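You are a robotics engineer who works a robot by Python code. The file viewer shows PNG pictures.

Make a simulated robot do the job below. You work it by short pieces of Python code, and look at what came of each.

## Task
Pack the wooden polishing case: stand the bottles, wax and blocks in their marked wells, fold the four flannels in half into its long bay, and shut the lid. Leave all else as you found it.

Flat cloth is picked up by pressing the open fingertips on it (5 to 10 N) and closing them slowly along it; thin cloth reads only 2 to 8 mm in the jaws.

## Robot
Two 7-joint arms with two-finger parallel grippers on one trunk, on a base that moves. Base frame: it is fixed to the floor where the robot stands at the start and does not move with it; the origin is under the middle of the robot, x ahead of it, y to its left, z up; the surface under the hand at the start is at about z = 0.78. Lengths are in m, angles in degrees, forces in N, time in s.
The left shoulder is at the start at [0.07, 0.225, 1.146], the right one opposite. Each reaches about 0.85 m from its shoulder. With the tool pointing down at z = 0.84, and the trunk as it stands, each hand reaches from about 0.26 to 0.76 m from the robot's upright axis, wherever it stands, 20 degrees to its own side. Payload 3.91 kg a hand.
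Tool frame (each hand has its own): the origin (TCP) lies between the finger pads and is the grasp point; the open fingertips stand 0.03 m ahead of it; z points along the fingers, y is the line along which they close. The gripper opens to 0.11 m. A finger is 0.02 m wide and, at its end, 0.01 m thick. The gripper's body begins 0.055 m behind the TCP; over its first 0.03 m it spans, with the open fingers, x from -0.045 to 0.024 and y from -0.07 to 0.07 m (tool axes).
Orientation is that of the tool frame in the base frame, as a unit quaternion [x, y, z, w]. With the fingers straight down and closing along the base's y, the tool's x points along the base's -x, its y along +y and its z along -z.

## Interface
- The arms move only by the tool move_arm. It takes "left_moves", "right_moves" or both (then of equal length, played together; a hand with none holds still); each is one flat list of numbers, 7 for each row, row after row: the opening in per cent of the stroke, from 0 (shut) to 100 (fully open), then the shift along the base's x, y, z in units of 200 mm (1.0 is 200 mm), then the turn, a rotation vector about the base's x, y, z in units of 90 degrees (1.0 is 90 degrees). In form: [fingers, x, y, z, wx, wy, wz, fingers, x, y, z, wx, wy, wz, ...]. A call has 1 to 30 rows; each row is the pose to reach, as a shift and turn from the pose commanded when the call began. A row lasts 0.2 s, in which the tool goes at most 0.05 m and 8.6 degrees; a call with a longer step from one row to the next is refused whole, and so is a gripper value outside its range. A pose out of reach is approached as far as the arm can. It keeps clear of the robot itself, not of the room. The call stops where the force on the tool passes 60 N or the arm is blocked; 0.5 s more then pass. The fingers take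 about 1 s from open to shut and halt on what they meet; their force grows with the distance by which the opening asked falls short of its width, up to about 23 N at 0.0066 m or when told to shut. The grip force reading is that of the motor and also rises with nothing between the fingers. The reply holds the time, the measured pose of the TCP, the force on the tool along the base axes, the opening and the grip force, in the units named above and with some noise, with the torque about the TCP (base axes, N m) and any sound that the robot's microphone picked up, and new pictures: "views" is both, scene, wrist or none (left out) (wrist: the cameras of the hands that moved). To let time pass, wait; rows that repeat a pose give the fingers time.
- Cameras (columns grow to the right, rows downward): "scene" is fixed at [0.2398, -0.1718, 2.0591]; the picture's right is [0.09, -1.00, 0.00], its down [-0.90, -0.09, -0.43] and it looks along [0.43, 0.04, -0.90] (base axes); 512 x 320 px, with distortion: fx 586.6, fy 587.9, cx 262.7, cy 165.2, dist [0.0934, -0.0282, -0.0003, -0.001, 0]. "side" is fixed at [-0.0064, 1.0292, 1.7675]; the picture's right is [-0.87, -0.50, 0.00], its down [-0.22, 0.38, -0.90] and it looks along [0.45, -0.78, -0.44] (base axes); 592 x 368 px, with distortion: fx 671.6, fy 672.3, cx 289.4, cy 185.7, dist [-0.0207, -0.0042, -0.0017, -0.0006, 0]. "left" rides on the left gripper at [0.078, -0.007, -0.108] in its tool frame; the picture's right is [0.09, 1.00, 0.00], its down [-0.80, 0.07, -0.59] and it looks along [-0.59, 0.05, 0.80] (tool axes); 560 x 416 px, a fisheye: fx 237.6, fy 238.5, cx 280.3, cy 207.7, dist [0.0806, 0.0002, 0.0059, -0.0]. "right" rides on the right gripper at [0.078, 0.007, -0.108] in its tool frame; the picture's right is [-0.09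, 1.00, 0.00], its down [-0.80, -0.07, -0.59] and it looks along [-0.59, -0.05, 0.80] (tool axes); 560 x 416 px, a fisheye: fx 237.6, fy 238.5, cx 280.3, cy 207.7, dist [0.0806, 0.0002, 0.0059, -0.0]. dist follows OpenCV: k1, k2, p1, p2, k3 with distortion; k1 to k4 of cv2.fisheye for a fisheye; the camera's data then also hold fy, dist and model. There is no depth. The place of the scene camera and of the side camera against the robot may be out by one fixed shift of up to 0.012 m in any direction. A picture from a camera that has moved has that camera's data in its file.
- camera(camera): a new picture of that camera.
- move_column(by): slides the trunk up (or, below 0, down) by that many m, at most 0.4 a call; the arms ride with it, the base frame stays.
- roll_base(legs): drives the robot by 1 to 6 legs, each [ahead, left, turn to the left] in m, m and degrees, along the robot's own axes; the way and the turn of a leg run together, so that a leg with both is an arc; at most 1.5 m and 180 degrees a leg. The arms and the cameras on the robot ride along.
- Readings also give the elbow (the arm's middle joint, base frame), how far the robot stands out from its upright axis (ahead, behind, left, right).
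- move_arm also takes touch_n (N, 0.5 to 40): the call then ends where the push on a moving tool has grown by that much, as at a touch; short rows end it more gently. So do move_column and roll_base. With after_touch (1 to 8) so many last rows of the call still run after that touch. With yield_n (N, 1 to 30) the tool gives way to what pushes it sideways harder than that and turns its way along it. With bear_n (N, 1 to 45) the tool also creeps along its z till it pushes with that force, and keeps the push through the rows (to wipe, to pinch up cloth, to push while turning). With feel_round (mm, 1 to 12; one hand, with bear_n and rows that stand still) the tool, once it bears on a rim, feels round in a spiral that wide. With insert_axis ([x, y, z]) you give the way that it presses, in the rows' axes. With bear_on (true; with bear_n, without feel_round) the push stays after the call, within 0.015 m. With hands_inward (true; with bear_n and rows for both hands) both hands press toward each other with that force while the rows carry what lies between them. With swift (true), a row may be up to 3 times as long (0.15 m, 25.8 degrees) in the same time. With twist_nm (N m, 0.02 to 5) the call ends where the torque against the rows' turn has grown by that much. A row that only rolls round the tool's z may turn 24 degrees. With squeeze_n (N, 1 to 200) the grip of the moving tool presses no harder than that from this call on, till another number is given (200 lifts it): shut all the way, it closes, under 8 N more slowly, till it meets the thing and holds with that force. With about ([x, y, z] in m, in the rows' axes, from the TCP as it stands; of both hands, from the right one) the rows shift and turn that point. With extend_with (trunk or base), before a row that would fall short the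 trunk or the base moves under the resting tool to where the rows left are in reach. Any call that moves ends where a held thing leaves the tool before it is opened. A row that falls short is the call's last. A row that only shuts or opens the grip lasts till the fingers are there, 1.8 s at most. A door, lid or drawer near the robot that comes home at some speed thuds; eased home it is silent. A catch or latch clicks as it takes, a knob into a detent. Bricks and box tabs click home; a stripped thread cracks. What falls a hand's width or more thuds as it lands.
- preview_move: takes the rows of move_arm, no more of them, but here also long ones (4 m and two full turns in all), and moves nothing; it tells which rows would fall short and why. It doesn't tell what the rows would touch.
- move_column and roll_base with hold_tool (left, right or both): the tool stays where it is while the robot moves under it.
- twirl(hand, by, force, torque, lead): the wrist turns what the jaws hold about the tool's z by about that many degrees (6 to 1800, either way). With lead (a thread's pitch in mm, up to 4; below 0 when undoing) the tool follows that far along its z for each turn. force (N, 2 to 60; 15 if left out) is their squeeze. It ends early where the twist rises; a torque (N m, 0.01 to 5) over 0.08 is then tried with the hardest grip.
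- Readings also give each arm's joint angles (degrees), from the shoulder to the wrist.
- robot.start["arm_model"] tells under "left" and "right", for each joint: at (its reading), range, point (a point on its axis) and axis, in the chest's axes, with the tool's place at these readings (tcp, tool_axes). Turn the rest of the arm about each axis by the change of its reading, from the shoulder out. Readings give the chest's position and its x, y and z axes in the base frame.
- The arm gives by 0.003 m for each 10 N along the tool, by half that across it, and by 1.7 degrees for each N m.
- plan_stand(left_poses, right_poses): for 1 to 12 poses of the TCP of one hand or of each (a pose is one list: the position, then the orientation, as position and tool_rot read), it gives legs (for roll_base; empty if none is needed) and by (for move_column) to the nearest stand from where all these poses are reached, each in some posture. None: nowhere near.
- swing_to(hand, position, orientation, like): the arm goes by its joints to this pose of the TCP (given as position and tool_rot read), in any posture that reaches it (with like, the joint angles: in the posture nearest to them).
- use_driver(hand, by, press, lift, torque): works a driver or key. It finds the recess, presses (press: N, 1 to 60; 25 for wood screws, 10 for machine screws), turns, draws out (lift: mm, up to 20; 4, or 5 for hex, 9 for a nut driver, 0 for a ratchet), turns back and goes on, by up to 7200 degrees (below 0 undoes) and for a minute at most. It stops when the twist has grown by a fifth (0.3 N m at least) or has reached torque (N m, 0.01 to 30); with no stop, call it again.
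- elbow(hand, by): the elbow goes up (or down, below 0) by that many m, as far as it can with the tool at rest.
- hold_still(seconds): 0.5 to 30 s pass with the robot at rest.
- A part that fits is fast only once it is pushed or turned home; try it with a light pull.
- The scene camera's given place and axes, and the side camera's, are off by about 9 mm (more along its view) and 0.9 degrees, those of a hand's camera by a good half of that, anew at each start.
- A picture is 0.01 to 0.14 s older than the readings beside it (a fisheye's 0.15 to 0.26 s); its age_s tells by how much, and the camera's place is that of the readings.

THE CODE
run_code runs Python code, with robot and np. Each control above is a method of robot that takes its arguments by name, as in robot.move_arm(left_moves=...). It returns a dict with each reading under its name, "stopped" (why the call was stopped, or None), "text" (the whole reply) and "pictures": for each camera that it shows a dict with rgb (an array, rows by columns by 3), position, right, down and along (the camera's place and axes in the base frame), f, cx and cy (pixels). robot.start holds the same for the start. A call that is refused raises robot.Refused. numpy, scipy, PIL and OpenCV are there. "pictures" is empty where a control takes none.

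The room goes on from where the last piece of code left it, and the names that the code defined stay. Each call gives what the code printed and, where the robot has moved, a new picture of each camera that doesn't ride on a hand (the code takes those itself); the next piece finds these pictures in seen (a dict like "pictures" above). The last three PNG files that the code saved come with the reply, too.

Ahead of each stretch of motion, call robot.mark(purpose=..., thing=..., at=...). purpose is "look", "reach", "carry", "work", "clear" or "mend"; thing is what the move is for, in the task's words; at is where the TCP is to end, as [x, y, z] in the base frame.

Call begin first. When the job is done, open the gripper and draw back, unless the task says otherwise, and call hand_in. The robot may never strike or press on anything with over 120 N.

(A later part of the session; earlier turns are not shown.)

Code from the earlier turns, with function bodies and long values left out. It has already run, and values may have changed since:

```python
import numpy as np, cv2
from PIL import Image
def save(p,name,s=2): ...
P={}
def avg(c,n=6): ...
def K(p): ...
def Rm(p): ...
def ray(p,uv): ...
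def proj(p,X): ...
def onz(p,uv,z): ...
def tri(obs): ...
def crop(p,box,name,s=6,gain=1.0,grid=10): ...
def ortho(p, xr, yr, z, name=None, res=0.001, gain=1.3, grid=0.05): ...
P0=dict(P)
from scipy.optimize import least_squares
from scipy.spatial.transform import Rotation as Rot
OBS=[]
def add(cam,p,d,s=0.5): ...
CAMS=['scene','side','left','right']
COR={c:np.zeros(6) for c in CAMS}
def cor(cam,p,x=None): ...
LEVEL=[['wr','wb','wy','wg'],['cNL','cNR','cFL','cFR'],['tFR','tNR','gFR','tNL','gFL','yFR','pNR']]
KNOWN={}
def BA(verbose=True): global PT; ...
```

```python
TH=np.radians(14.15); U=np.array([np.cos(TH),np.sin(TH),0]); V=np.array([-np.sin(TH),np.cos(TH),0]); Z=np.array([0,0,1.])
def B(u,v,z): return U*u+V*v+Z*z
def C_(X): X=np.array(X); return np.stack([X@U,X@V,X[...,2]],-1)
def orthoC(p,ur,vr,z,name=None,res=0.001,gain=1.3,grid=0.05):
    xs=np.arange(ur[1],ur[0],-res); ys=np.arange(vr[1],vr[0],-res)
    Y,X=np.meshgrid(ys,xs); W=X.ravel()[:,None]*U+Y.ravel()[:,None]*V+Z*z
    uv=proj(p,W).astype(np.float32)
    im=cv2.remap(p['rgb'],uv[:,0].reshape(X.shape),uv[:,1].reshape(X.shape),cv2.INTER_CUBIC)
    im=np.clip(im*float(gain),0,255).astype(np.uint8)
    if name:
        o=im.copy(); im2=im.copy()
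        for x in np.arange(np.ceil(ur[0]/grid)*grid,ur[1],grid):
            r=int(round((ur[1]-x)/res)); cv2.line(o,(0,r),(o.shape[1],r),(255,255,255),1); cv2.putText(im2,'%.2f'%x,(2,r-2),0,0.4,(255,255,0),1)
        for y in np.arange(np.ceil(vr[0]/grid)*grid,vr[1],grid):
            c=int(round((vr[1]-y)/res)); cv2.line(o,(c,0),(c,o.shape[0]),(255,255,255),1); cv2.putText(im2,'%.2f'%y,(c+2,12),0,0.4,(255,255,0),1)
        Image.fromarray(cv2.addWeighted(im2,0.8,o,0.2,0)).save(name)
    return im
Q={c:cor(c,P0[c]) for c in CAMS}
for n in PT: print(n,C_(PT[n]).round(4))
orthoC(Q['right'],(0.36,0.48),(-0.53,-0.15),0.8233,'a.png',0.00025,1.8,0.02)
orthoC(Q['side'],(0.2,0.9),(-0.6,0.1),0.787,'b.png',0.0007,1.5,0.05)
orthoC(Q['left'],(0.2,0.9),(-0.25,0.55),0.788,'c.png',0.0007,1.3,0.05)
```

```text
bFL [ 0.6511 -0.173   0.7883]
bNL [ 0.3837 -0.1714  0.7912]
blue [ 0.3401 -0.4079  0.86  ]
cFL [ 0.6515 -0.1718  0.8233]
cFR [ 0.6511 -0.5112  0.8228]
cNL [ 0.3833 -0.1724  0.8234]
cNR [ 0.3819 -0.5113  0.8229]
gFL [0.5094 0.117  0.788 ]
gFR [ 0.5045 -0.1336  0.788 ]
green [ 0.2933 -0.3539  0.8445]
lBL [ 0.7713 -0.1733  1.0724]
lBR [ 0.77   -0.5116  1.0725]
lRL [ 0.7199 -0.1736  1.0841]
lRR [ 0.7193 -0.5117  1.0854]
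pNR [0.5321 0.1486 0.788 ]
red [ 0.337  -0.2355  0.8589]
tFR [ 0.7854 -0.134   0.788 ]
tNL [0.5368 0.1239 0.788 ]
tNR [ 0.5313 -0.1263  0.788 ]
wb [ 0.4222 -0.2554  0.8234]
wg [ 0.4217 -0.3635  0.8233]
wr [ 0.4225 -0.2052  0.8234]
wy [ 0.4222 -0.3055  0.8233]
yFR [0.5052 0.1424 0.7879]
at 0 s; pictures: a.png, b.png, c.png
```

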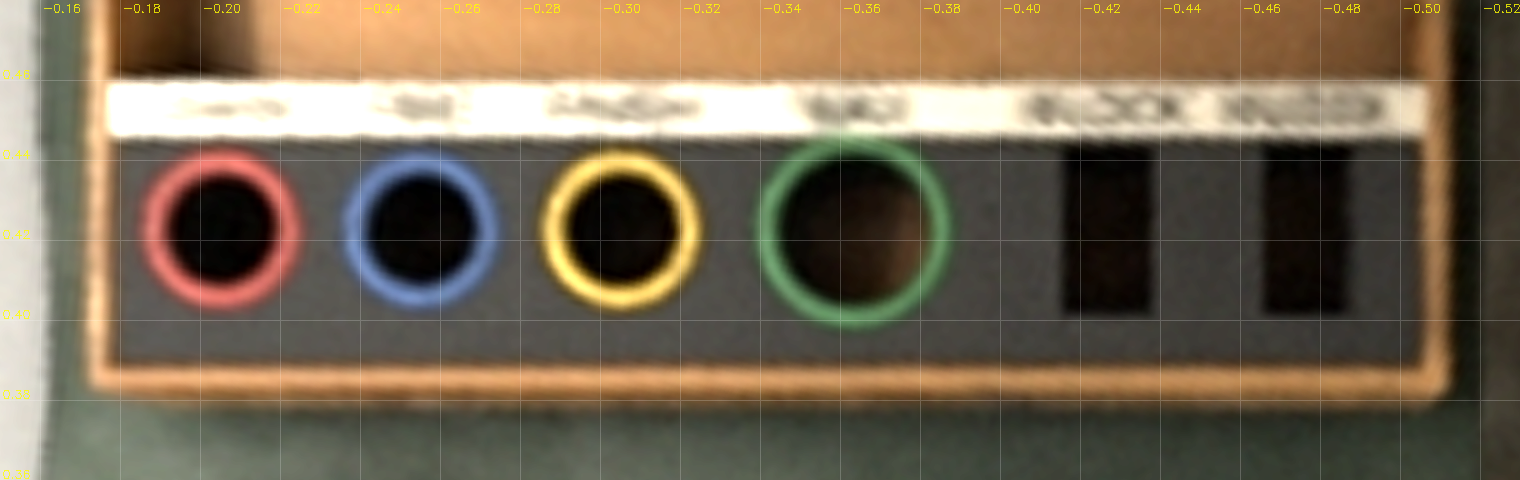

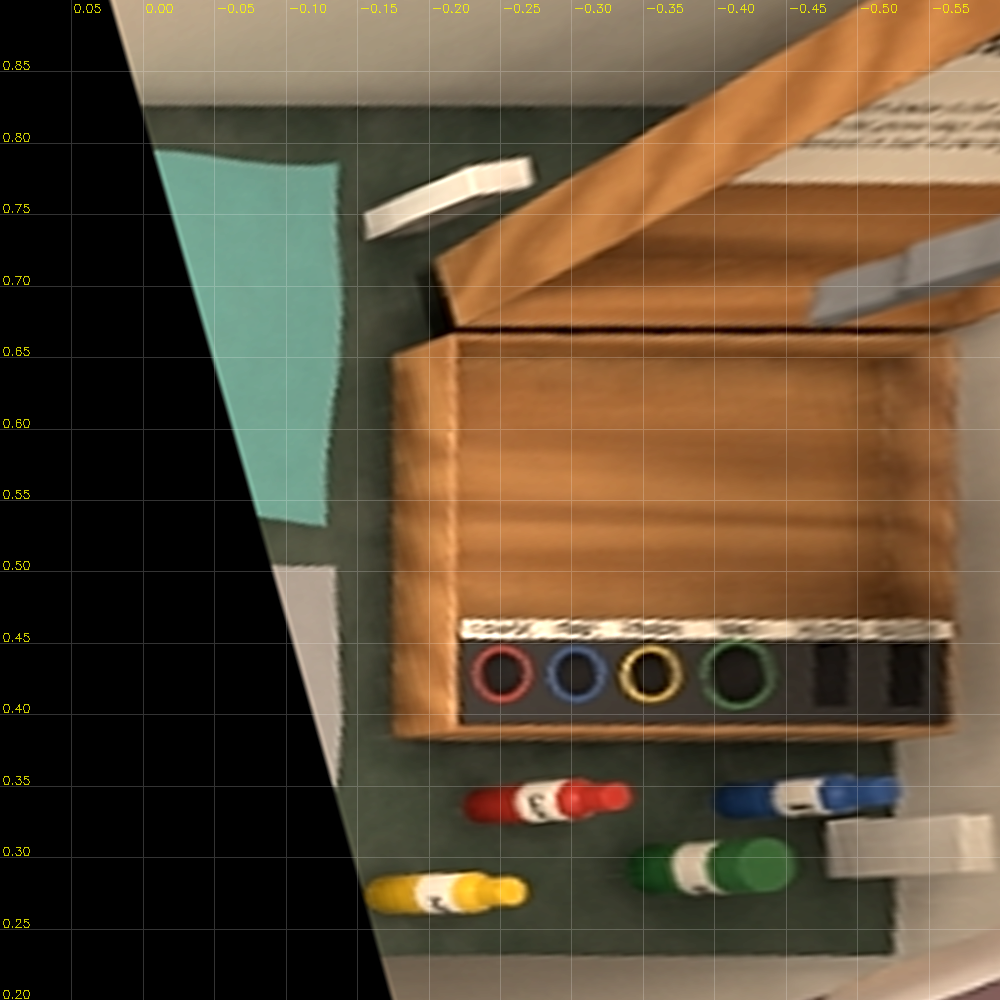

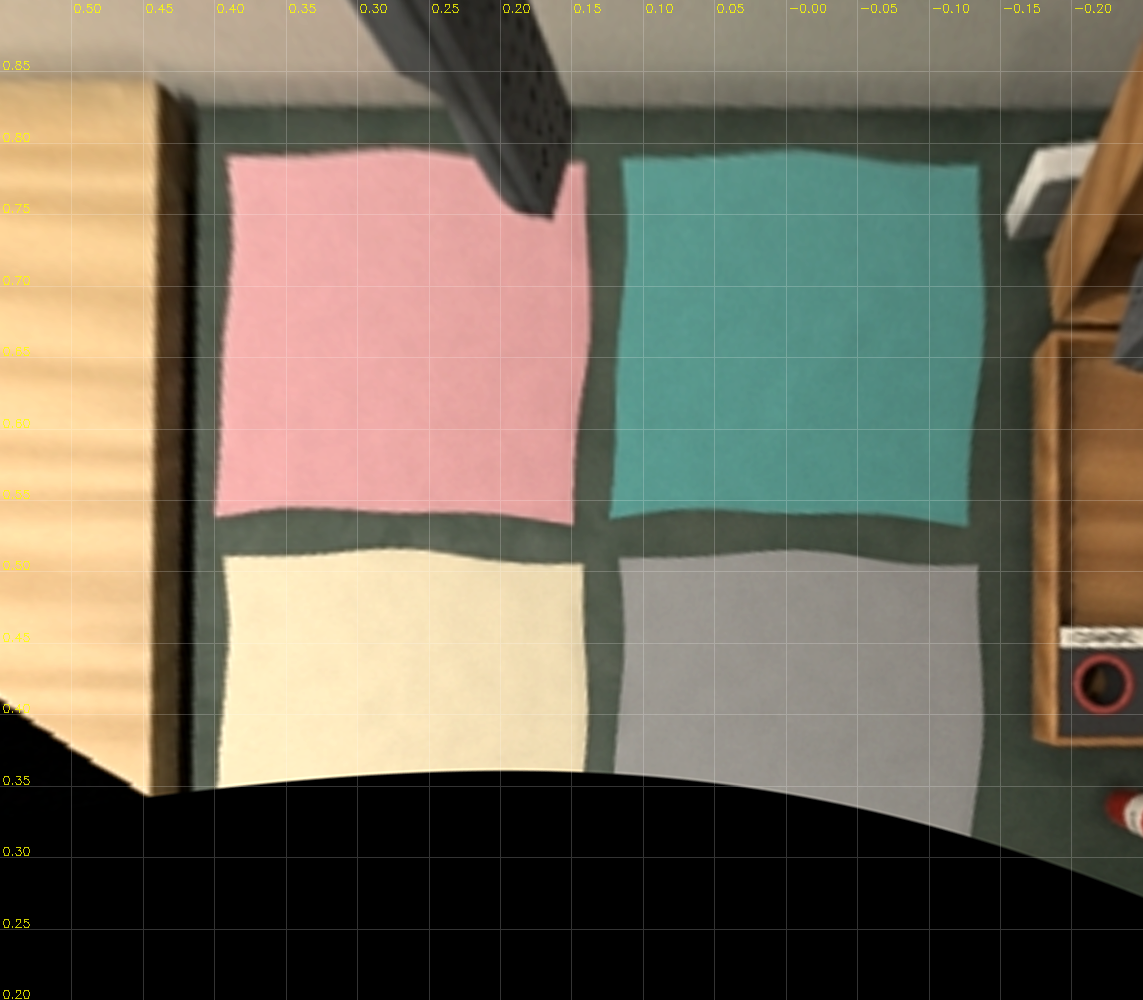

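```python
save(P0['side'],'a.png',2)
crop(P0['scene'],(330,0,512,320),'b.png',4,1.5)
crop(P0['side'],(200,280,250,345),'c.png',14,1.2,5)
# wall corner
def plane(p,a,b):
    d=ray(p,[a,b]); n=np.cross(d[0],d[1]); n/=np.linalg.norm(n); return n,n@p['position']
n1,d1=plane(Q['scene'],(393,0),(361.5,98)); n2,d2=plane(Q['side'],(238.2,141),(238.8,178))
for z in (0.9,1.1,1.3):
    X=np.linalg.solve(np.array([n1,n2,Z]),[d1,d2,z]); print(C_(X))
```

```text
[ 0.83577395 -0.56583159  0.9       ]
[ 0.83044544 -0.56190373  1.1       ]
[ 0.82511693 -0.55797587  1.3       ]
at 0 s; pictures: a.png, b.png, c.png
```

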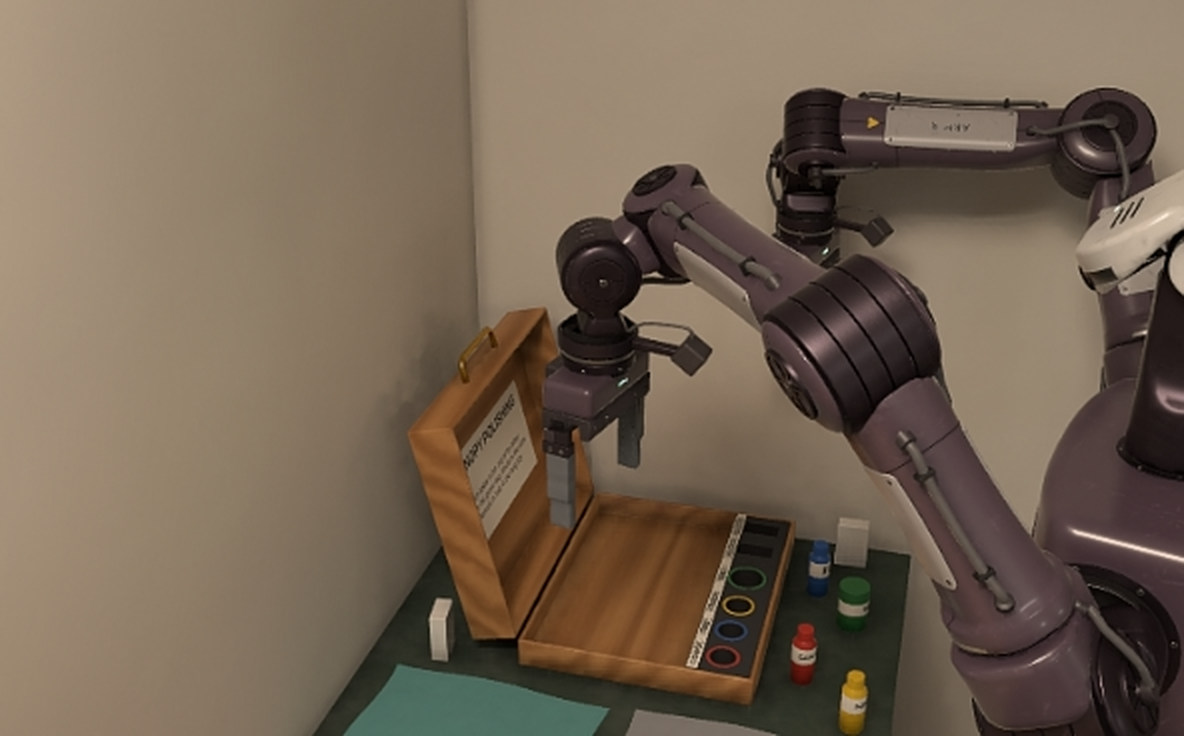

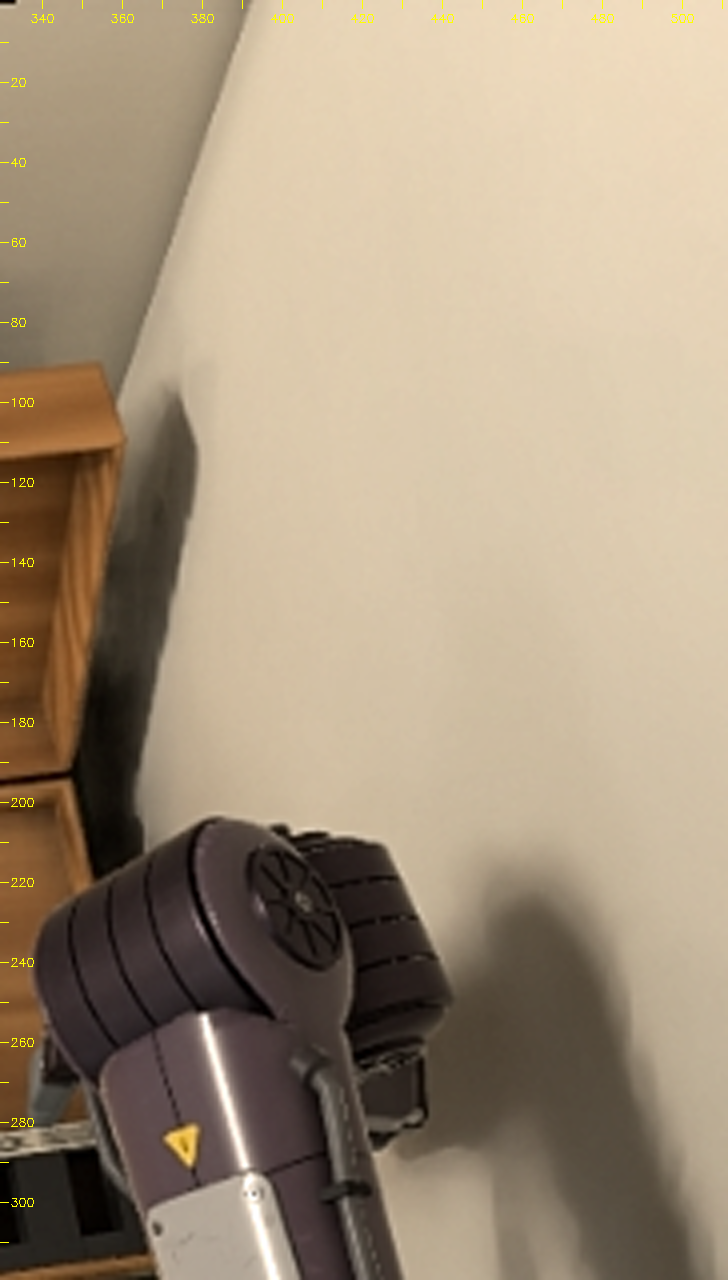

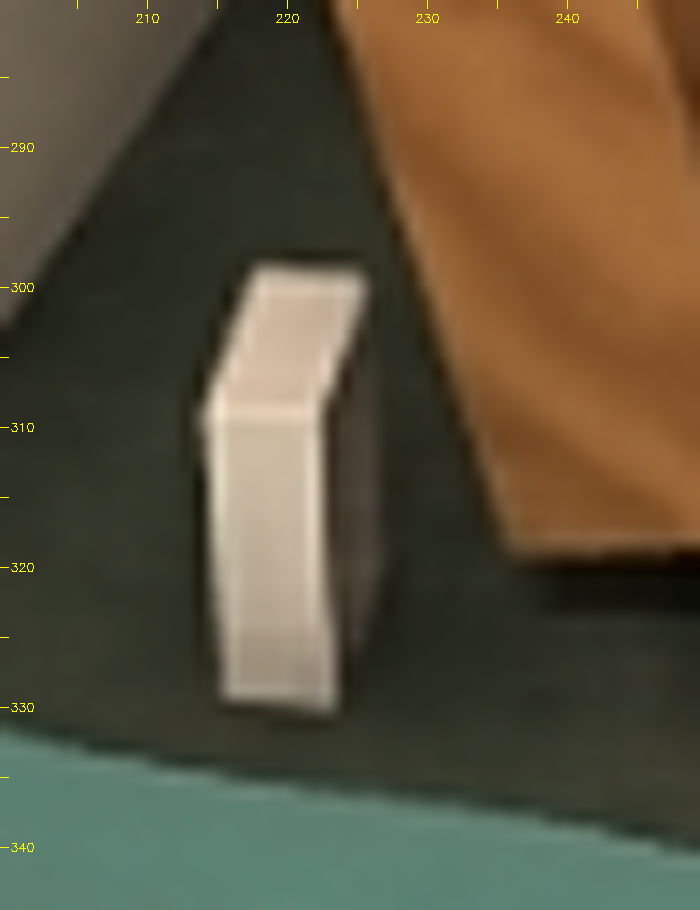

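```python
ZT=0.787
print('B bottom',C_(onz(Q['side'],[(215.4,329.5),(223.3,330.3)],ZT)).round(4))
for h in (0.056,0.06,0.064): print(h,'B top',C_(onz(Q['side'],[(217.6,298.6),(225.6,299.0),(222.4,308.7),(214.2,308.5)],ZT+h)).round(4).tolist())
print('A bottom',C_(onz(Q['side'],[(416.2,281),(432,283)],ZT)).round(4))
print('A top',C_(onz(Q['right'],[(237,37),(249,30.7),(262.5,54.5),(248.5,61.5)],ZT+0.062)).round(4))
print('yellow',C_(onz(Q['side'],[(427.7,336.7)],0.859)).round(4))
def boxlines(u,v,yaw,L=0.039,W=0.018,H=0.062,z0=ZT):
    a=np.radians(yaw); e1=U*np.cos(a)+V*np.sin(a); e2=np.cross(Z,e1); c=B(u,v,z0)
    b=[c+e1*L/2*i+e2*W/2*j for i,j in((1,1),(1,-1),(-1,-1),(-1,1))]; t=[x+Z*H for x in b]
    return [np.array(b+b[:1]),np.array(t+t[:1])]+[np.array([x,y]) for x,y in zip(b,t)]
def circ(c,r): a=np.linspace(0,2*np.pi,40); return np.array(c)+np.c_[np.cos(a),np.sin(a),0*a]*r
def over(p,lines,pad=8,size=450,gain=1.5,box=None):
    uv=np.concatenate([proj(p,l) for l in lines]); c=(uv.min(0)+uv.max(0))/2; h=(uv.max(0)-uv.min(0)).max()/2+pad
    s=size/(2*h); M=np.array([[s,0,size/2-s*c[0]],[0,s,size/2-s*c[1]]])
    im=cv2.warpAffine(np.clip(p['rgb']*float(gain),0,255).astype(np.uint8),M,(size,size),flags=cv2.INTER_CUBIC)
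    for l in lines:
        q=proj(p,l)*s+M[:,2]; cv2.polylines(im,[np.round(q*16).astype(np.int32)],False,(255,0,255),1,cv2.LINE_AA,4)
    return im
def sheet(ims,name,n=3):
    while len(ims)%n: ims=ims+[np.zeros_like(ims[0])]
    Image.fromarray(np.vstack([np.hstack(ims[i:i+n]) for i in range(0,len(ims),n)])).save(name)
LA=boxlines(0.308,-0.488,0); LB=boxlines(0.747,-0.174,-80)
sheet([over(Q[c],LA) for c in('side','left','right')]+[over(Q[c],LB) for c in('side','left','scene')],'a.png')
```

```text
B bottom [[ 0.751  -0.1538  0.787 ]
 [ 0.7324 -0.1561  0.787 ]]
0.056 B top [[0.7592, -0.1961, 0.843], [0.7407, -0.1997, 0.843], [0.7344, -0.1624, 0.843], [0.7526, -0.158, 0.843]]
0.06 B top [[0.7569, -0.1908, 0.847], [0.7385, -0.1944, 0.847], [0.7323, -0.1573, 0.847], [0.7504, -0.1529, 0.847]]
0.064 B top [[0.7547, -0.1856, 0.851], [0.7364, -0.1892, 0.851], [0.7301, -0.1522, 0.851], [0.7482, -0.1479, 0.851]]
A bottom [[ 0.3264 -0.4799  0.787 ]
 [ 0.2864 -0.4817  0.787 ]]
A top [[ 0.2878 -0.4975  0.849 ]
 [ 0.2862 -0.4782  0.849 ]
 [ 0.325  -0.4726  0.849 ]
 [ 0.327  -0.4955  0.849 ]]
yellow [[ 0.2744 -0.1671  0.859 ]]
at 0 s; pictures: a.png
```

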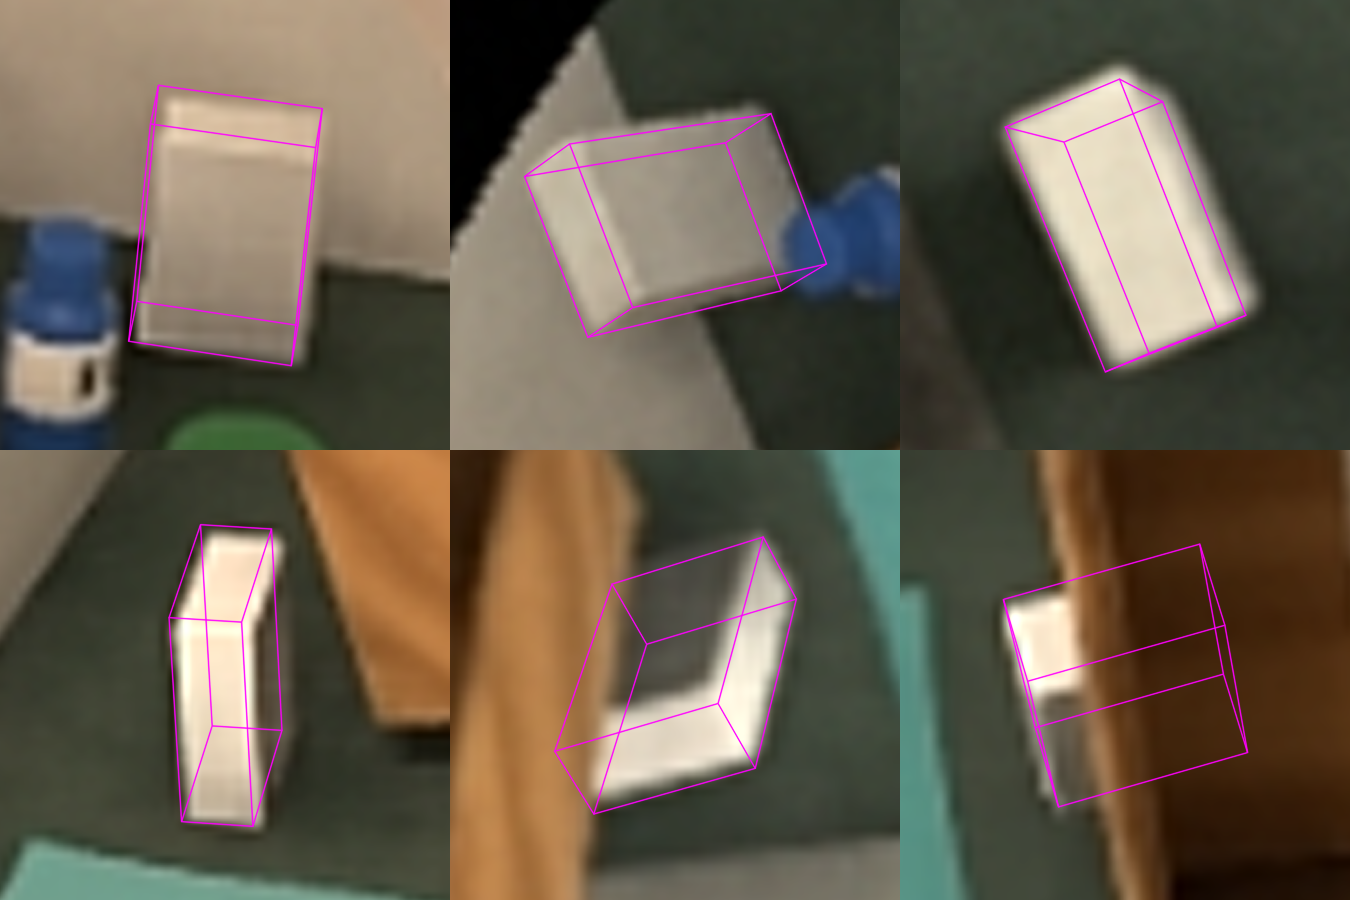

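```python
AM=robot.start['arm_model']; S=robot.start
def fk(h,q,st=None,chest=None):
    m=AM[h]; T=np.eye(4); pts=[]; axs=[]
    for i in range(7):
        p=np.array(m['point'][i]); a=np.array(m['axis'][i]); a=a/np.linalg.norm(a)
        pts.append(T[:3,:3]@p+T[:3,3]); axs.append(T[:3,:3]@a)
        th=np.radians(q[i]-m['at'][i]); Kx=np.array([[0,-a[2],a[1]],[a[2],0,-a[0]],[-a[1],a[0],0]])
        R=np.eye(3)+np.sin(th)*Kx+(1-np.cos(th))*Kx@Kx; Ti=np.eye(4); Ti[:3,:3]=R; Ti[:3,3]=p-R@p; T=T@Ti
    tcp=T[:3,:3]@np.array(m['tcp'])+T[:3,3]; Rt=T[:3,:3]@np.array(m['tool_axes']).T
    if chest is None:
        st=st or S; chest=(np.array(st['chest position']),np.array(st['chest axes']).T)
    c,Rc=chest
    return Rc@tcp+c,Rc@Rt,np.array(pts)@Rc.T+c,np.array(axs)@Rc.T
for h in('left','right'):
    t,R,pts,ax=fk(h,S[h+'_joint angles']); print(t.round(4),R.round(3).tolist(),np.linalg.norm(np.diff(pts,axis=0),axis=1).round(3))
def ori(cam_deg,tilt_y=0,tilt_x=0):
    # tool down, camera side (tool +x) at cam_deg from U; tilt_y>0: fingers lean toward the camera side
    a=np.radians(cam_deg); x=U*np.cos(a)+V*np.sin(a); z=-Z; R=np.c_[x,np.cross(z,x),z]
    return Rot.from_matrix(R)*Rot.from_euler('y',tilt_y,degrees=True)*Rot.from_euler('x',tilt_x,degrees=True)
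def row(st,h,pos,R,op):
    dp=(np.array(pos)-np.array(st[h+'_position']))/0.2
    dr=(R*Rot.from_quat(st[h+'_tool_rot']).inv()).as_rotvec()/(np.pi/2)
    return [op/0.11*100,*dp,*dr]
r=robot.preview_move(right_moves=row(S,'right',B(0.337,-0.2355,0.95),ori(-90),0.05)+row(S,'right',B(0.337,-0.2355,0.855),ori(-90),0.05))
print(r)
```

```text
[0.5032 0.113  1.1575] [[-1.0, 0.001, 0.005], [0.001, 1.0, -0.002], [-0.005, -0.002, -1.0]] [0.07  0.09  0.211 0.286 0.075 0.055]
[ 0.4954 -0.3571  1.1231] [[-1.0, 0.001, 0.005], [0.001, 1.0, 0.002], [-0.005, 0.002, -1.0]] [0.07  0.09  0.211 0.286 0.075 0.055]
{'stopped': None, 'text': 'every row is in reach', 'every row is in reach': '', 'pictures': {}}
at 0 s; pictures: scene, side
```

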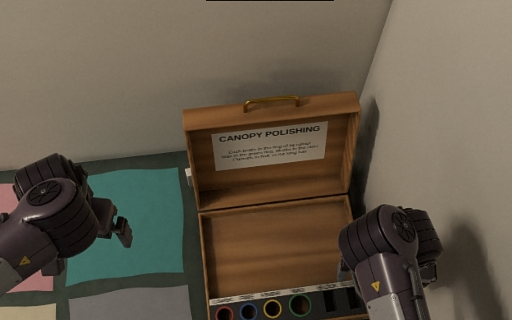

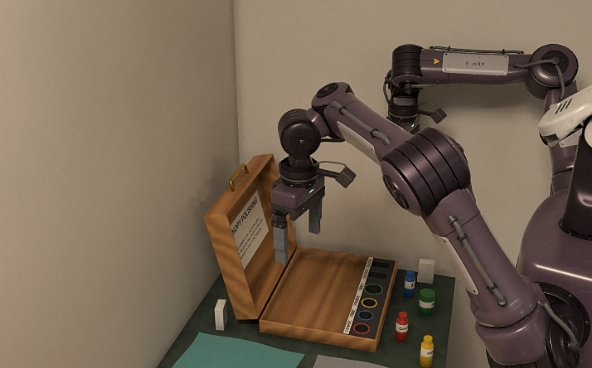

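```python
import time
def ik(h,pos,R,q0,chest=None,iters=60,wq=None):
    q=np.array(q0,float); lo,hi=np.array(AM[h]['range']).T; Rt=R.as_matrix()
    for it in range(iters):
        t,Rc,pts,ax=fk(h,q,chest=chest)
        e=np.r_[pos-t,0.3*Rot.from_matrix(Rt@Rc.T).as_rotvec()]
        if np.linalg.norm(e)<3e-4: break
        J=np.r_[np.cross(ax,t-pts).T,0.3*ax.T]
        for k in range(3):
            dq=J.T@np.linalg.solve(J@J.T+1e-4*np.eye(6),e)
            bad=((q<=lo+1e-6)&(dq<0))|((q>=hi-1e-6)&(dq>0))
            if not bad.any(): break
            J[:,bad]=0
        dq=np.degrees(dq); dq*=min(1,20/max(1e-9,np.abs(dq).max())); q=np.clip(q+dq,lo,hi)
    return q,np.linalg.norm(e)
def follow(h,q,poses,chest=None,show=True):
    t,R,_,_=fk(h,q,chest=chest); R=Rot.from_matrix(R)
    for nm,p,R2 in poses:
        rv=(R2*R.inv()).as_rotvec(); n=int(max(np.linalg.norm(p-t)/0.04,np.linalg.norm(rv)/0.15))+1; em=0; vmin=9
        for i in range(1,n+1):
            q,e=ik(h,t+(p-t)*i/n,Rot.from_rotvec(rv*i/n)*R,q,chest,30); em=max(em,e); vmin=min(vmin,C_(fk(h,q,chest=chest)[2][3])[1])
        t,R=p,R2; pts=fk(h,q,chest=chest)[2]
        if show: print(nm,'err %.3f'%em,q.round(0),'elb',C_(pts[3]).round(2),'vmin %.2f'%vmin,'j5',C_(pts[4]).round(2))
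    return q
O=ori(-90)
pl=[('a',B(0.38,-0.33,1.08),ori(-160)),('red^',B(0.337,-0.2355,0.95),O),('red',B(0.337,-0.2355,0.855),O),('wr',B(0.422,-0.205,0.86),O),('yel',B(0.274,-0.167,0.855),O),('wy',B(0.422,-0.305,0.86),O),('blue',B(0.34,-0.408,0.855),O),('wb',B(0.422,-0.255,0.86),O),('wax',B(0.293,-0.354,0.85),O),('wg',B(0.422,-0.3635,0.86),O),('A',B(0.3065,-0.4875,0.845),ori(-86,25)),('s2',B(0.422,-0.4765,0.85),ori(-90,25)),('greyR',B(0.385,-0.095,0.817),O),('bayhi',B(0.61,-0.42,0.97),O),('baylo',B(0.49,-0.42,0.83),O),('tealR',B(0.66,-0.095,0.817),O),('yelR',B(0.385,0.18,0.817),O),('pinkR',B(0.66,0.18,0.817),O)]
q=follow('right',S['right_joint angles'],pl)
OL=ori(90)
pl=[('B',B(0.744,-0.168,0.84),ori(99.5,-45)),('Bup',B(0.744,-0.10,0.88),ori(99.5,-45)),('s1',B(0.416,-0.4265,0.85),ori(180,-45)),('greyL',B(0.385,0.085,0.817),OL),('bayhi',B(0.61,-0.24,0.97),OL),('baylo',B(0.49,-0.24,0.83),OL),('tealL',B(0.66,0.085,0.817),OL),('yelL',B(0.385,0.36,0.817),OL),('pinkL',B(0.66,0.36,0.817),OL)]
q=follow('left',S['left_joint angles'],pl)
```

```text
a err 0.000 [-26. 145.  41. 107. -73.  45. 113.] elb [ 0.09 -0.42  1.37] vmin -0.42 j5 [ 0.34 -0.29  1.32]
red^ err 0.000 [-40. 147.  48. 126. -57.  26.  71.] elb [ 0.15 -0.43  1.34] vmin -0.43 j5 [ 0.31 -0.22  1.21]
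red err 0.000 [-59. 147.  48. 123. -57.  10.  69.] elb [ 0.2  -0.44  1.27] vmin -0.44 j5 [ 0.33 -0.23  1.12]
wr err 0.037 [-66. 147.  58. 111. -62.  12.  61.] elb [ 0.21 -0.44  1.24] vmin -0.44 j5 [ 0.38 -0.23  1.13]
yel err 0.027 [-66. 147.  61. 135. -63.   3.  84.] elb [ 0.21 -0.44  1.24] vmin -0.44 j5 [ 0.27 -0.18  1.12]
wy err 0.003 [-65. 144.  52. 102. -63.  15.  49.] elb [ 0.2  -0.45  1.24] vmin -0.45 j5 [ 0.41 -0.29  1.12]
blue err 0.000 [-56. 122.  41. 112. -67.   9.  34.] elb [ 0.1  -0.51  1.23] vmin -0.51 j5 [ 0.33 -0.4   1.12]
wb err 0.012 [-66. 147.  55. 106. -63.  13.  56.] elb [ 0.21 -0.44  1.24] vmin -0.50 j5 [ 0.4  -0.26  1.13]
wax err 0.000 [-56. 119.  43. 126. -68.   3.  45.] elb [ 0.08 -0.52  1.22] vmin -0.52 j5 [ 0.29 -0.35  1.11]
wg err 0.000 [-64. 139.  48.  98. -64.  16.  40.] elb [ 0.18 -0.47  1.24] vmin -0.51 j5 [ 0.41 -0.35  1.12]
A err 0.000 [-53. 123.  31. 117. -72. -15.  35.] elb [ 0.1  -0.51  1.24] vmin -0.51 j5 [ 0.31 -0.39  1.09]
s2 err 0.000 [-65. 143.  40.  92. -70.  -1.  36.] elb [ 0.2  -0.46  1.24] vmin -0.49 j5 [ 0.42 -0.37  1.09]
greyR err 0.104 [-66. 147.  57. 123. -52.   5.  73.] elb [ 0.21 -0.44  1.24] vmin -0.45 j5 [ 0.32 -0.21  1.12]
bayhi err 0.087 [-66. 147.  60.  65. -73.  24.  18.] elb [ 0.21 -0.44  1.24] vmin -0.44 j5 [ 0.49 -0.4   1.22]
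baylo err 0.064 [-66. 147.  37.  81. -52.  25.  33.] elb [ 0.21 -0.44  1.24] vmin -0.44 j5 [ 0.45 -0.4   1.09]
tealR err 0.248 [-66. 147.  51.  92. -37.  21.  48.] elb [ 0.21 -0.44  1.24] vmin -0.44 j5 [ 0.44 -0.31  1.13]
yelR err 0.312 [-66. 147.  58. 122. -31.  14.  71.] elb [ 0.21 -0.44  1.24] vmin -0.44 j5 [ 0.33 -0.21  1.12]
pinkR err 0.419 [-66. 147.  58. 107. -28.  10.  57.] elb [ 0.21 -0.44  1.24] vmin -0.44 j5 [ 0.39 -0.25  1.14]
B err 0.008 [  80.   -2. -136.   14.    0.   51.  102.] elb [0.4  0.11 1.08] vmin 0.11 j5 [ 0.65 -0.    1.  ]
Bup err 0.000 [  93.   13. -137.   39.    1.   46.  100.] elb [0.42 0.18 1.15] vmin 0.15 j5 [0.66 0.07 1.04]
s1 err 0.073 [ 52. -23. -77.  61. -17. -89. 105.] elb [0.3  0.02 0.98] vmin 0.00 j5 [ 0.3  -0.27  0.99]
greyL err 0.034 [ -13.    9.  -14.  131.   13. -115.  -71.] elb [0.09 0.26 0.85] vmin 0.02 j5 [0.31 0.11 0.96]
bayhi err 0.053 [  62.  -23.  -16.   48.    6. -108.  -53.] elb [0.34 0.02 1.04] vmin 0.02 j5 [ 0.53 -0.16  1.13]
baylo err 0.032 [  39.  -23.  -35.   61.   23. -106.  -58.] elb [0.27 0.03 0.95] vmin 0.02 j5 [ 0.43 -0.2   1.  ]
tealL err 0.000 [  38.    2.   -3.   69.   12. -107.  -87.] elb [0.32 0.16 0.92] vmin 0.05 j5 [0.59 0.09 0.98]
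yelL err 0.022 [ -11.   -4.   40.  128.   10. -115. -125.] elb [0.08 0.2  0.85] vmin 0.18 j5 [0.32 0.31 0.96]
pinkL err 0.022 [  36.   19.   24.   66.    0. -106. -106.] elb [0.32 0.26 0.93] vmin 0.22 j5 [0.59 0.34 0.99]
at 0 s; pictures: none, as the robot has not moved
```

```python
def chest_at(u,v,hd,z=1.146):
    a=np.radians(hd)+TH; return (B(u,v,z),Rot.from_euler('z',a).as_matrix())
rng=np.random.default_rng(0)
def sols(h,pos,R,chest,n=14):
    lo,hi=np.array(AM[h]['range']).T; out=[]
    for k in range(n):
        t=k/(n-1)
        q0=np.array([20+120*t,15+25*np.sin(np.pi*t),-10-125*t,70,-70*t,-100+150*t,rng.uniform(-120,120)])
        q,e=ik(h,pos,R,q0,chest,60)
        if e<1e-3 and q[1]<90: out.append((min((q-lo).min(),(hi-q).min()),q,C_(fk(h,q,chest=chest)[2][3])))
    return out
def rep(h,nm,pos,R,chest,all_=False):
    s=sols(h,pos,R,chest)
    if not s: print(' ',h[0],nm,'NONE'); return
    if all_:
        for b in sorted(s,key=lambda x:x[2][2]): print('   ',h[0],nm,'m%.0f'%b[0],b[1].round(0),b[2].round(2))
        return
    b=max(s,key=lambda x:x[0]); print(' ',h[0],nm,len(s),'m%.0f'%b[0],b[1].round(0),'elb',b[2].round(2),'v-range %.2f %.2f'%(min(x[2][1] for x in s),max(x[2][1] for x in s)))
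t0=time.time()
ch=chest_at(0,0.1,-14)
for nm,p,R in pl[:0]+[('red',B(0.337,-0.2355,0.855),O),('yel',B(0.274,-0.167,0.855),O),('wax',B(0.293,-0.354,0.85),O),('wg',B(0.422,-0.3635,0.86),O),('A',B(0.3065,-0.4875,0.845),ori(-86,25)),('s2',B(0.422,-0.4765,0.85),ori(-90,25)),('s1',B(0.416,-0.4265,0.85),ori(180,-48)),('B',B(0.744,-0.165,0.84),ori(99.5,-48))]:
    rep('right',nm,p,R,ch)
rep('right','red',B(0.337,-0.2355,0.855),O,ch,True)
for st in [(0,0.1,0),(0,0.1,15),(0.05,0.1,0),(0.08,0.1,0),(0,0,-14),(0,0,-25),(0,0.1,-30)]:
    print(st); ch=chest_at(*st,1.10)
    rep('right','B',B(0.744,-0.165,0.84),ori(99.5,-48),ch); rep('left','B',B(0.744,-0.165,0.84),ori(99.5,-48),ch)
print(time.time()-t0)
```

```text
r red 10 m14 [ 114.   54. -125.  118.  -70.    6.   46.] elb [ 0.12 -0.4   1.21] v-range -0.41 -0.38
  r yel 9 m11 [ 110.   53. -119.  133.  -73.    0.   63.] elb [ 0.13 -0.4   1.2 ] v-range -0.41 -0.35
  r wax 9 m10 [ 125.   73. -137.  113.  -74.    4.   22.] elb [ 0.03 -0.43  1.19] v-range -0.43 -0.43
  r wg 10 m15 [ 112.   49. -130.   85.  -69.   16.   20.] elb [ 0.15 -0.39  1.22] v-range -0.40 -0.38
  r A 14 m11 [   7.   15.   30.  107.  -32. -104. -109.] elb [ 0.04 -0.23  0.86] v-range -0.43 -0.20
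  r s2 13 m13 [ 108.   47. -132.   77.  -71.   -6.   15.] elb [ 0.16 -0.39  1.2 ] v-range -0.40 -0.26
  r s1 12 m38 [ -4.  89. -19. 106. -20.  -5.  85.] elb [-0.05 -0.43  1.13] v-range -0.43 -0.09
  r B NONE
    r red m0 [ 92.  59. -98. 115. -84.  -2.  42.] [ 0.12 -0.41  1.15]
    r red m1 [ 93.  59. -99. 116. -83.  -1.  42.] [ 0.12 -0.41  1.15]
    r red m1 [  94.   59. -101.  116.  -83.   -1.   43.] [ 0.12 -0.41  1.16]
    r red m3 [  98.   58. -105.  116.  -81.    0.   43.] [ 0.12 -0.41  1.17]
    r red m7 [ 104.   57. -112.  116.  -77.    2.   44.] [ 0.12 -0.41  1.18]
    r red m13 [ 113.   55. -123.  117.  -71.    5.   46.] [ 0.12 -0.4   1.21]
    r red m13 [ 113.   54. -125.  117.  -71.    5.   46.] [ 0.12 -0.4   1.21]
    r red m16 [ 117.   53. -130.  118.  -68.    7.   47.] [ 0.13 -0.4   1.23]
    r red m15 [ 119.   52. -132.  118.  -66.    7.   47.] [ 0.13 -0.4   1.23]
(0, 0.1, 0)
  r B NONE
  l B NONE
(0, 0.1, 15)
  r B 7 m16 [ 62.  19. -52.  34.  51. -99.  54.] elb [ 0.39 -0.11  0.98] v-range -0.16 -0.06
  l B NONE
(0.05, 0.1, 0)
  r B 8 m21 [ 66.  -2. -57.  24.  53. -94.  52.] elb [ 0.39 -0.1   0.99] v-range -0.15 -0.09
  l B NONE
(0.08, 0.1, 0)
  r B 9 m7 [  58.   15.  -56.   56.   17. -108.   86.] elb [ 0.4  -0.19  0.96] v-range -0.19 -0.13
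  l B NONE
(0, 0, -14)
  r B NONE
  l B 13 m6 [  82.   -4. -122.    8.  -18.   55.   84.] elb [0.39 0.09 1.05] v-range 0.09 0.11
(0, 0, -25)
  r B NONE
  l B 13 m40 [ 83.  27. -93.  42. -41.  30.  61.] elb [0.45 0.17 1.07] v-range 0.03 0.17
(0, 0.1, -30)
  r B NONE
  l B 14 m33 [  88.   19. -113.   35.  -23.   35.   83.] elb [0.46 0.19 1.08] v-range 0.09 0.19
3.5022289752960205
at 0 s; pictures: none, as the robot has not moved
```

```python
ch=chest_at(0,0,-14)
for nm,p in [('yel',B(0.274,-0.167,0.855)),('red',B(0.337,-0.2355,0.855)),('wr',B(0.422,-0.205,0.86)),('wy',B(0.422,-0.305,0.86))]: rep('left',nm,p,OL,ch)
for st in [(0,0,-14),(0,0,-28),(0,0.06,-30),(0,0,-40)]:
    print(st); ch=chest_at(*st,1.13)
    rep('left','s1',B(0.416,-0.4265,0.85),ori(180,-48),ch)
    for nm,u,z in[('bayhi',0.62,0.95),('baylo',0.49,0.83)]:
        rep('left',nm,B(u,-0.235,z),OL,ch); rep('right',nm,B(u,-0.41,z),O,ch)
for st in [(0,0,0),(0,0.1,-8),(0,0.1,14),(0,0,22),(0,0.27,0)]:
    print(st); ch=chest_at(*st,1.13)
    for nm,u,v in[('grey',0.385,-0.005),('teal',0.662,-0.005),('yel',0.385,0.27),('pink',0.662,0.27)]:
        if st in[(0,0,0),(0,0.1,-8)] and v>0.1: continue
        if st in[(0,0,22),(0,0.27,0),(0,0.1,14)] and v<0.1: continue
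        rep('left',nm,B(u,v+0.088,0.817),OL,ch); rep('right',nm,B(u,v-0.088,0.817),O,ch)
```

```text
l yel 8 m12 [ 116.  -11. -115.  106.  -55.   17.  131.] elb [0.36 0.07 1.27] v-range 0.07 0.09
  l red 9 m8 [  99.  -15. -105.   78.  -75.   12.  107.] elb [0.37 0.04 1.19] v-range 0.03 0.05
  l wr 8 m11 [ 101.   -9. -110.   73.  -73.   17.   96.] elb [0.38 0.07 1.2 ] v-range 0.07 0.08
  l wy NONE
(0, 0, -14)
  l s1 NONE
  l bayhi NONE
  r bayhi 4 m9 [ 84.   7.   7.  11. -51. -99. -61.] elb [ 0.29 -0.34  1.12] v-range -0.34 -0.32
  l baylo 9 m2 [  91.  -21. -107.   35.  -81.   15.   71.] elb [0.35 0.02 1.13] v-range 0.01 0.02
  r baylo 14 m17 [ 105.   34. -126.   72.  -67.   20.   24.] elb [ 0.22 -0.44  1.19] v-range -0.46 -0.28
(0, 0, -28)
  l s1 NONE
  l bayhi 6 m0 [  61.  -12.   -4.   53.   -5. -115.  -45.] elb [ 0.37 -0.01  1.01] v-range -0.02 -0.01
  r bayhi NONE
  l baylo 12 m19 [ 104.    3. -122.   71.  -65.   23.   97.] elb [0.42 0.03 1.19] v-range 0.01 0.04
  r baylo 13 m18 [ 100.    7. -129.   50.  -66.   31.   19.] elb [ 0.21 -0.38  1.17] v-range -0.39 -0.29
(0, 0.06, -30)
  l s1 NONE
  l bayhi 7 m11 [  81.  -12.    5.   18.  -41. -101.   -9.] elb [0.39 0.02 1.1 ] v-range 0.01 0.03
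  r bayhi NONE
  l baylo 13 m10 [  96.   -5. -115.   50.  -74.   21.   87.] elb [0.4  0.04 1.16] v-range 0.02 0.05
  r baylo 14 m12 [ 67.   0.   3.  24. -72. -93. -49.] elb [ 0.19 -0.31  1.03] v-range -0.32 -0.26
(0, 0, -40)
  l s1 11 m12 [  54.   -8.  -67.   63.  -10. -103.  104.] elb [ 0.34 -0.07  0.97] v-range -0.13 -0.07
  l bayhi 8 m5 [ 113.   16. -128.   52.  -79.   36.   73.] elb [0.45 0.   1.23] v-range 0.00 0.00
  r bayhi NONE
  l baylo 9 m21 [ 108.   22. -126.   87.  -63.   19.  104.] elb [0.47 0.03 1.21] v-range 0.03 0.05
  r baylo 4 m9 [ 73. -14. -11.  13. -61. -83. -53.] elb [ 0.17 -0.34  1.07] v-range -0.34 -0.31
(0, 0, 0)
  l grey 9 m22 [ 109.   24. -121.  115.  -62.    6.   88.] elb [0.33 0.33 1.21] v-range 0.31 0.36
  r grey 9 m15 [ 102.   29. -114.  116.  -69.    2.   84.] elb [ 0.33 -0.36  1.18] v-range -0.37 -0.36
  l teal 7 m17 [ 69.  -6.  -6.  19. -58. -86. -24.] elb [0.35 0.19 1.04] v-range 0.17 0.19
  r teal 7 m17 [ 69.  -5.  -6.  19. -61. -86. -22.] elb [ 0.35 -0.19  1.04] v-range -0.19 -0.17
(0, 0.1, -8)
  l grey 9 m24 [ 112.   13. -123.  112.  -57.   10.  103.] elb [0.38 0.33 1.23] v-range 0.33 0.37
  r grey 10 m22 [ 111.   33. -125.  115.  -62.    7.   70.] elb [ 0.26 -0.31  1.21] v-range -0.34 -0.31
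  l teal 8 m13 [ 57. -10.  -1.  38. -37. -98. -36.] elb [0.35 0.23 0.99] v-range 0.21 0.23
  r teal 7 m15 [ 62.  -8.  -3.  30. -27. -93. -63.] elb [ 0.31 -0.13  1.01] v-range -0.14 -0.12
(0, 0.1, 14)
  l yel 10 m19 [ 108.   36. -122.  109.  -65.    7.   57.] elb [0.21 0.55 1.2 ] v-range 0.52 0.57
  r yel 8 m18 [ 104.   13. -114.  106.  -66.    7.  105.] elb [ 0.41 -0.08  1.19] v-range -0.10 -0.08
  l pink NONE
  r pink 5 m16 [ 66.  -7.  -3.  24. -55. -90. -13.] elb [0.38 0.   1.03] v-range 0.00 0.02
(0, 0, 22)
  l yel 10 m18 [ 106.   35. -123.   97.  -66.   11.   38.] elb [0.15 0.47 1.19] v-range 0.44 0.49
  r yel 8 m22 [ 106.    4. -118.   95.  -62.   14.  112.] elb [ 0.42 -0.08  1.2 ] v-range -0.10 -0.08
  l pink NONE
  r pink 8 m13 [ 63. -10.  -4.  28. -22. -92. -35.] elb [ 0.38 -0.03  1.01] v-range -0.03 -0.03
(0, 0.27, 0)
  l yel 9 m19 [ 107.   26. -119.  116.  -65.    5.   87.] elb [0.33 0.61 1.2 ] v-range 0.58 0.64
  r yel 10 m18 [ 106.   27. -118.  116.  -66.    4.   86.] elb [ 0.33 -0.07  1.2 ] v-range -0.10 -0.07
  l pink 8 m15 [ 60.  -8.  -0.  33. -46. -95. -37.] elb [0.33 0.45 1.  ] v-range 0.45 0.46
  r pink 6 m17 [ 68.  -6.  -5.  20. -59. -87. -23.] elb [0.35 0.08 1.04] v-range 0.08 0.10
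at 0 s; pictures: none, as the robot has not moved
```

```python
ST=dict(S)
def upd(r):
    for k,v in r.items():
        if k not in('pictures',): ST[k]=v
    return r
def pose(h): return np.array(ST[h+'_position']),Rot.from_quat(ST[h+'_tool_rot'])
def show(r,hs=('left','right')):
    print('t',r.get('time'),'stopped:',r.get('stopped'),'base',r.get('robot x, y, heading'),'chest z',r['chest position'][2])
    for h in hs:
        R=Rot.from_quat(r[h+'_tool_rot']).as_matrix()
        print(' ',h,'uvz',C_(r[h+'_position']).round(4),'x',C_(R[:,0]).round(3),'z',C_(R[:,2]).round(3),'op',r[h+'_opening'],'grip',r[h+'_grasp_force'],'F',r[h+'_ft_force'],'\n     q',r[h+'_joint angles'],'elb',C_(r[h+'_elbow']).round(3))
    known=('time','left_','right_','trunk travel','robot x','stands out','chest')
    ex=[l for l in r['text'].split('\n') if not l.startswith(known)]
    if ex: print('  ',ex)
def dense(h,wps,blend=0.03):
    # wps: (pos,R,opening); dense path with rounded corners
    p0,R0=pose(h); o0=OPEN[h]; pts=[(p0,R0,o0)]+[(np.array(p,float),R,o) for p,R,o in wps]
    ps=[];qs=[];os_=[]
    for (a,Ra,oa),(b,Rb,ob) in zip(pts[:-1],pts[1:]):
        rv=(Rb*Ra.inv()).as_rotvec(); n=max(2,int(max(np.linalg.norm(b-a),np.linalg.norm(rv)*0.33)/0.002))
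        for t in np.arange(n)/n: ps.append(a+(b-a)*t); qs.append((Rot.from_rotvec(rv*t)*Ra).as_quat()); os_.append(oa+(ob-oa)*t)
    ps.append(pts[-1][0]); qs.append(pts[-1][1].as_quat()); os_.append(pts[-1][2])
    qs=np.array(qs)
    for i in range(1,len(qs)):
        if qs[i]@qs[i-1]<0: qs[i]*=-1
    A=np.c_[ps,qs,os_]; k=min(int(blend/0.002),len(A)//2-1)
    if k>0:
        pad=np.r_[2*A[0]-A[k:0:-1],A,2*A[-1]-A[-2:-k-2:-1]]
        A=np.array([pad[i:i+2*k+1].mean(0) for i in range(len(A))])
    return A
def sample(A,n):
    t=np.arange(1,n+1)/n; s=0.5*t+0.5*(3*t**2-2*t**3); idx=s*(len(A)-1)
    return np.array([np.interp(idx,np.arange(len(A)),A[:,j]) for j in range(8)]).T
def torows(h,Sm):
    out=[]
    for a in Sm: out+=row(ST,h,a[:3],Rot.from_quat(a[3:7]),float(np.clip(a[7],0,0.11)))
    return [float(x) for x in out]
OPEN={'left':0.11,'right':0.11}
def go(left=None,right=None,step=0.036,blend=0.03,hold=0,preview=False,quiet=False,**kw):
    D={h:dense(h,w,blend) for h,w in(('left',left),('right',right)) if w}
    n=max(1,max(int(np.ceil(len(A)*0.002/step)) for A in D.values()))
    rows={}
    for h,A in D.items():
        Sm=sample(A,n); Sm=np.r_[Sm,np.repeat(Sm[-1:],hold,0)]; rows[h+'_moves']=torows(h,Sm)
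    assert n+hold<=30,n
    pv=robot.preview_move(**rows)['text']
    if preview or pv!='every row is in reach':
        print('PREVIEW',n,pv); return None
    r=upd(robot.move_arm(**rows,**kw))
    for h,A in D.items(): OPEN[h]=A[-1,7]
    if not quiet: show(r,list(D))
    return r
def mark(p,t,at): robot.mark(purpose=p,thing=t,at=[float(x) for x in at])
RED=B(0.337,-0.2355,0.85)
mark('reach','red bottle',RED)
r=go(left=[(RED+Z*0.10,OL,0.05)])
if r:
    L1=avg('left',4); save(L1,'a.png')
```

```text
t 4.5 stopped: None base [-0.0009, 0.0007, 0.2] chest z 1.1453
  left uvz [ 0.3359 -0.2343  0.9508] x [-0.002  1.    -0.002] z [-0.003 -0.002 -1.   ] op 0.05 grip 0.0 F [0.2, 0.4, -1.9] 
     q [120.5, -12.9, -106.2, 86.3, -68.0, 30.9, 115.4] elb [0.345 0.056 1.287]
   ["left joints allow a turn about the tool's z of: [70.0, -60.0]"]
at 5 s; pictures: scene, side, a.png
```

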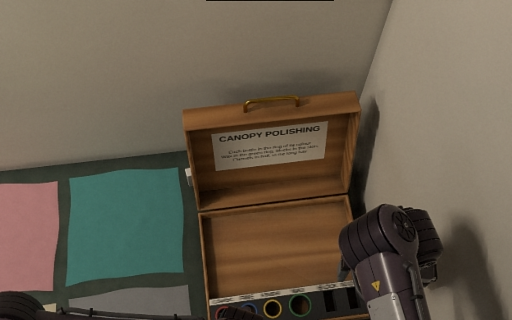

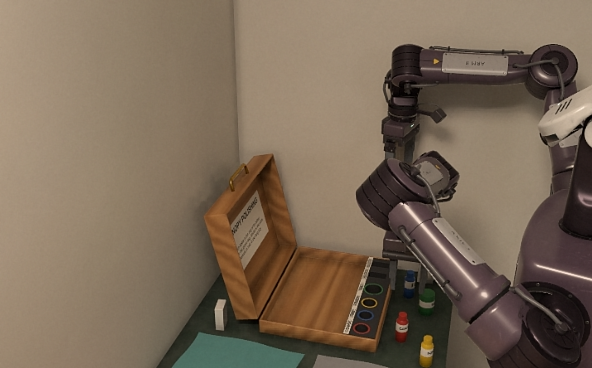

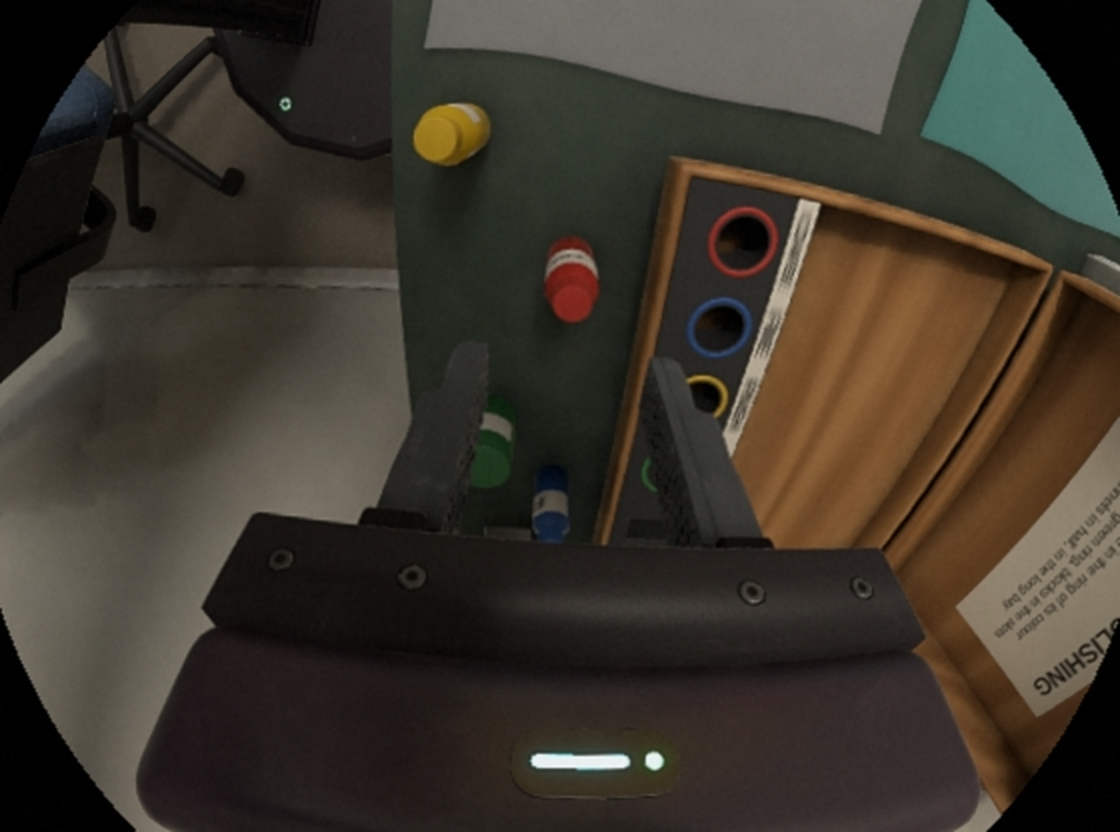

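```python
q1=cor('left',L1)
crop(L1,(0,0,220,200),'a.png',6,2.8)
orthoC(q1,(-0.7,0.4),(-0.7,0.2),0.03,'b.png',0.001,3.0,0.1)
crop(L1,(190,40,430,290),'c.png',5,1.6)
```

```text
at 5 s; pictures: a.png, b.png, c.png
```

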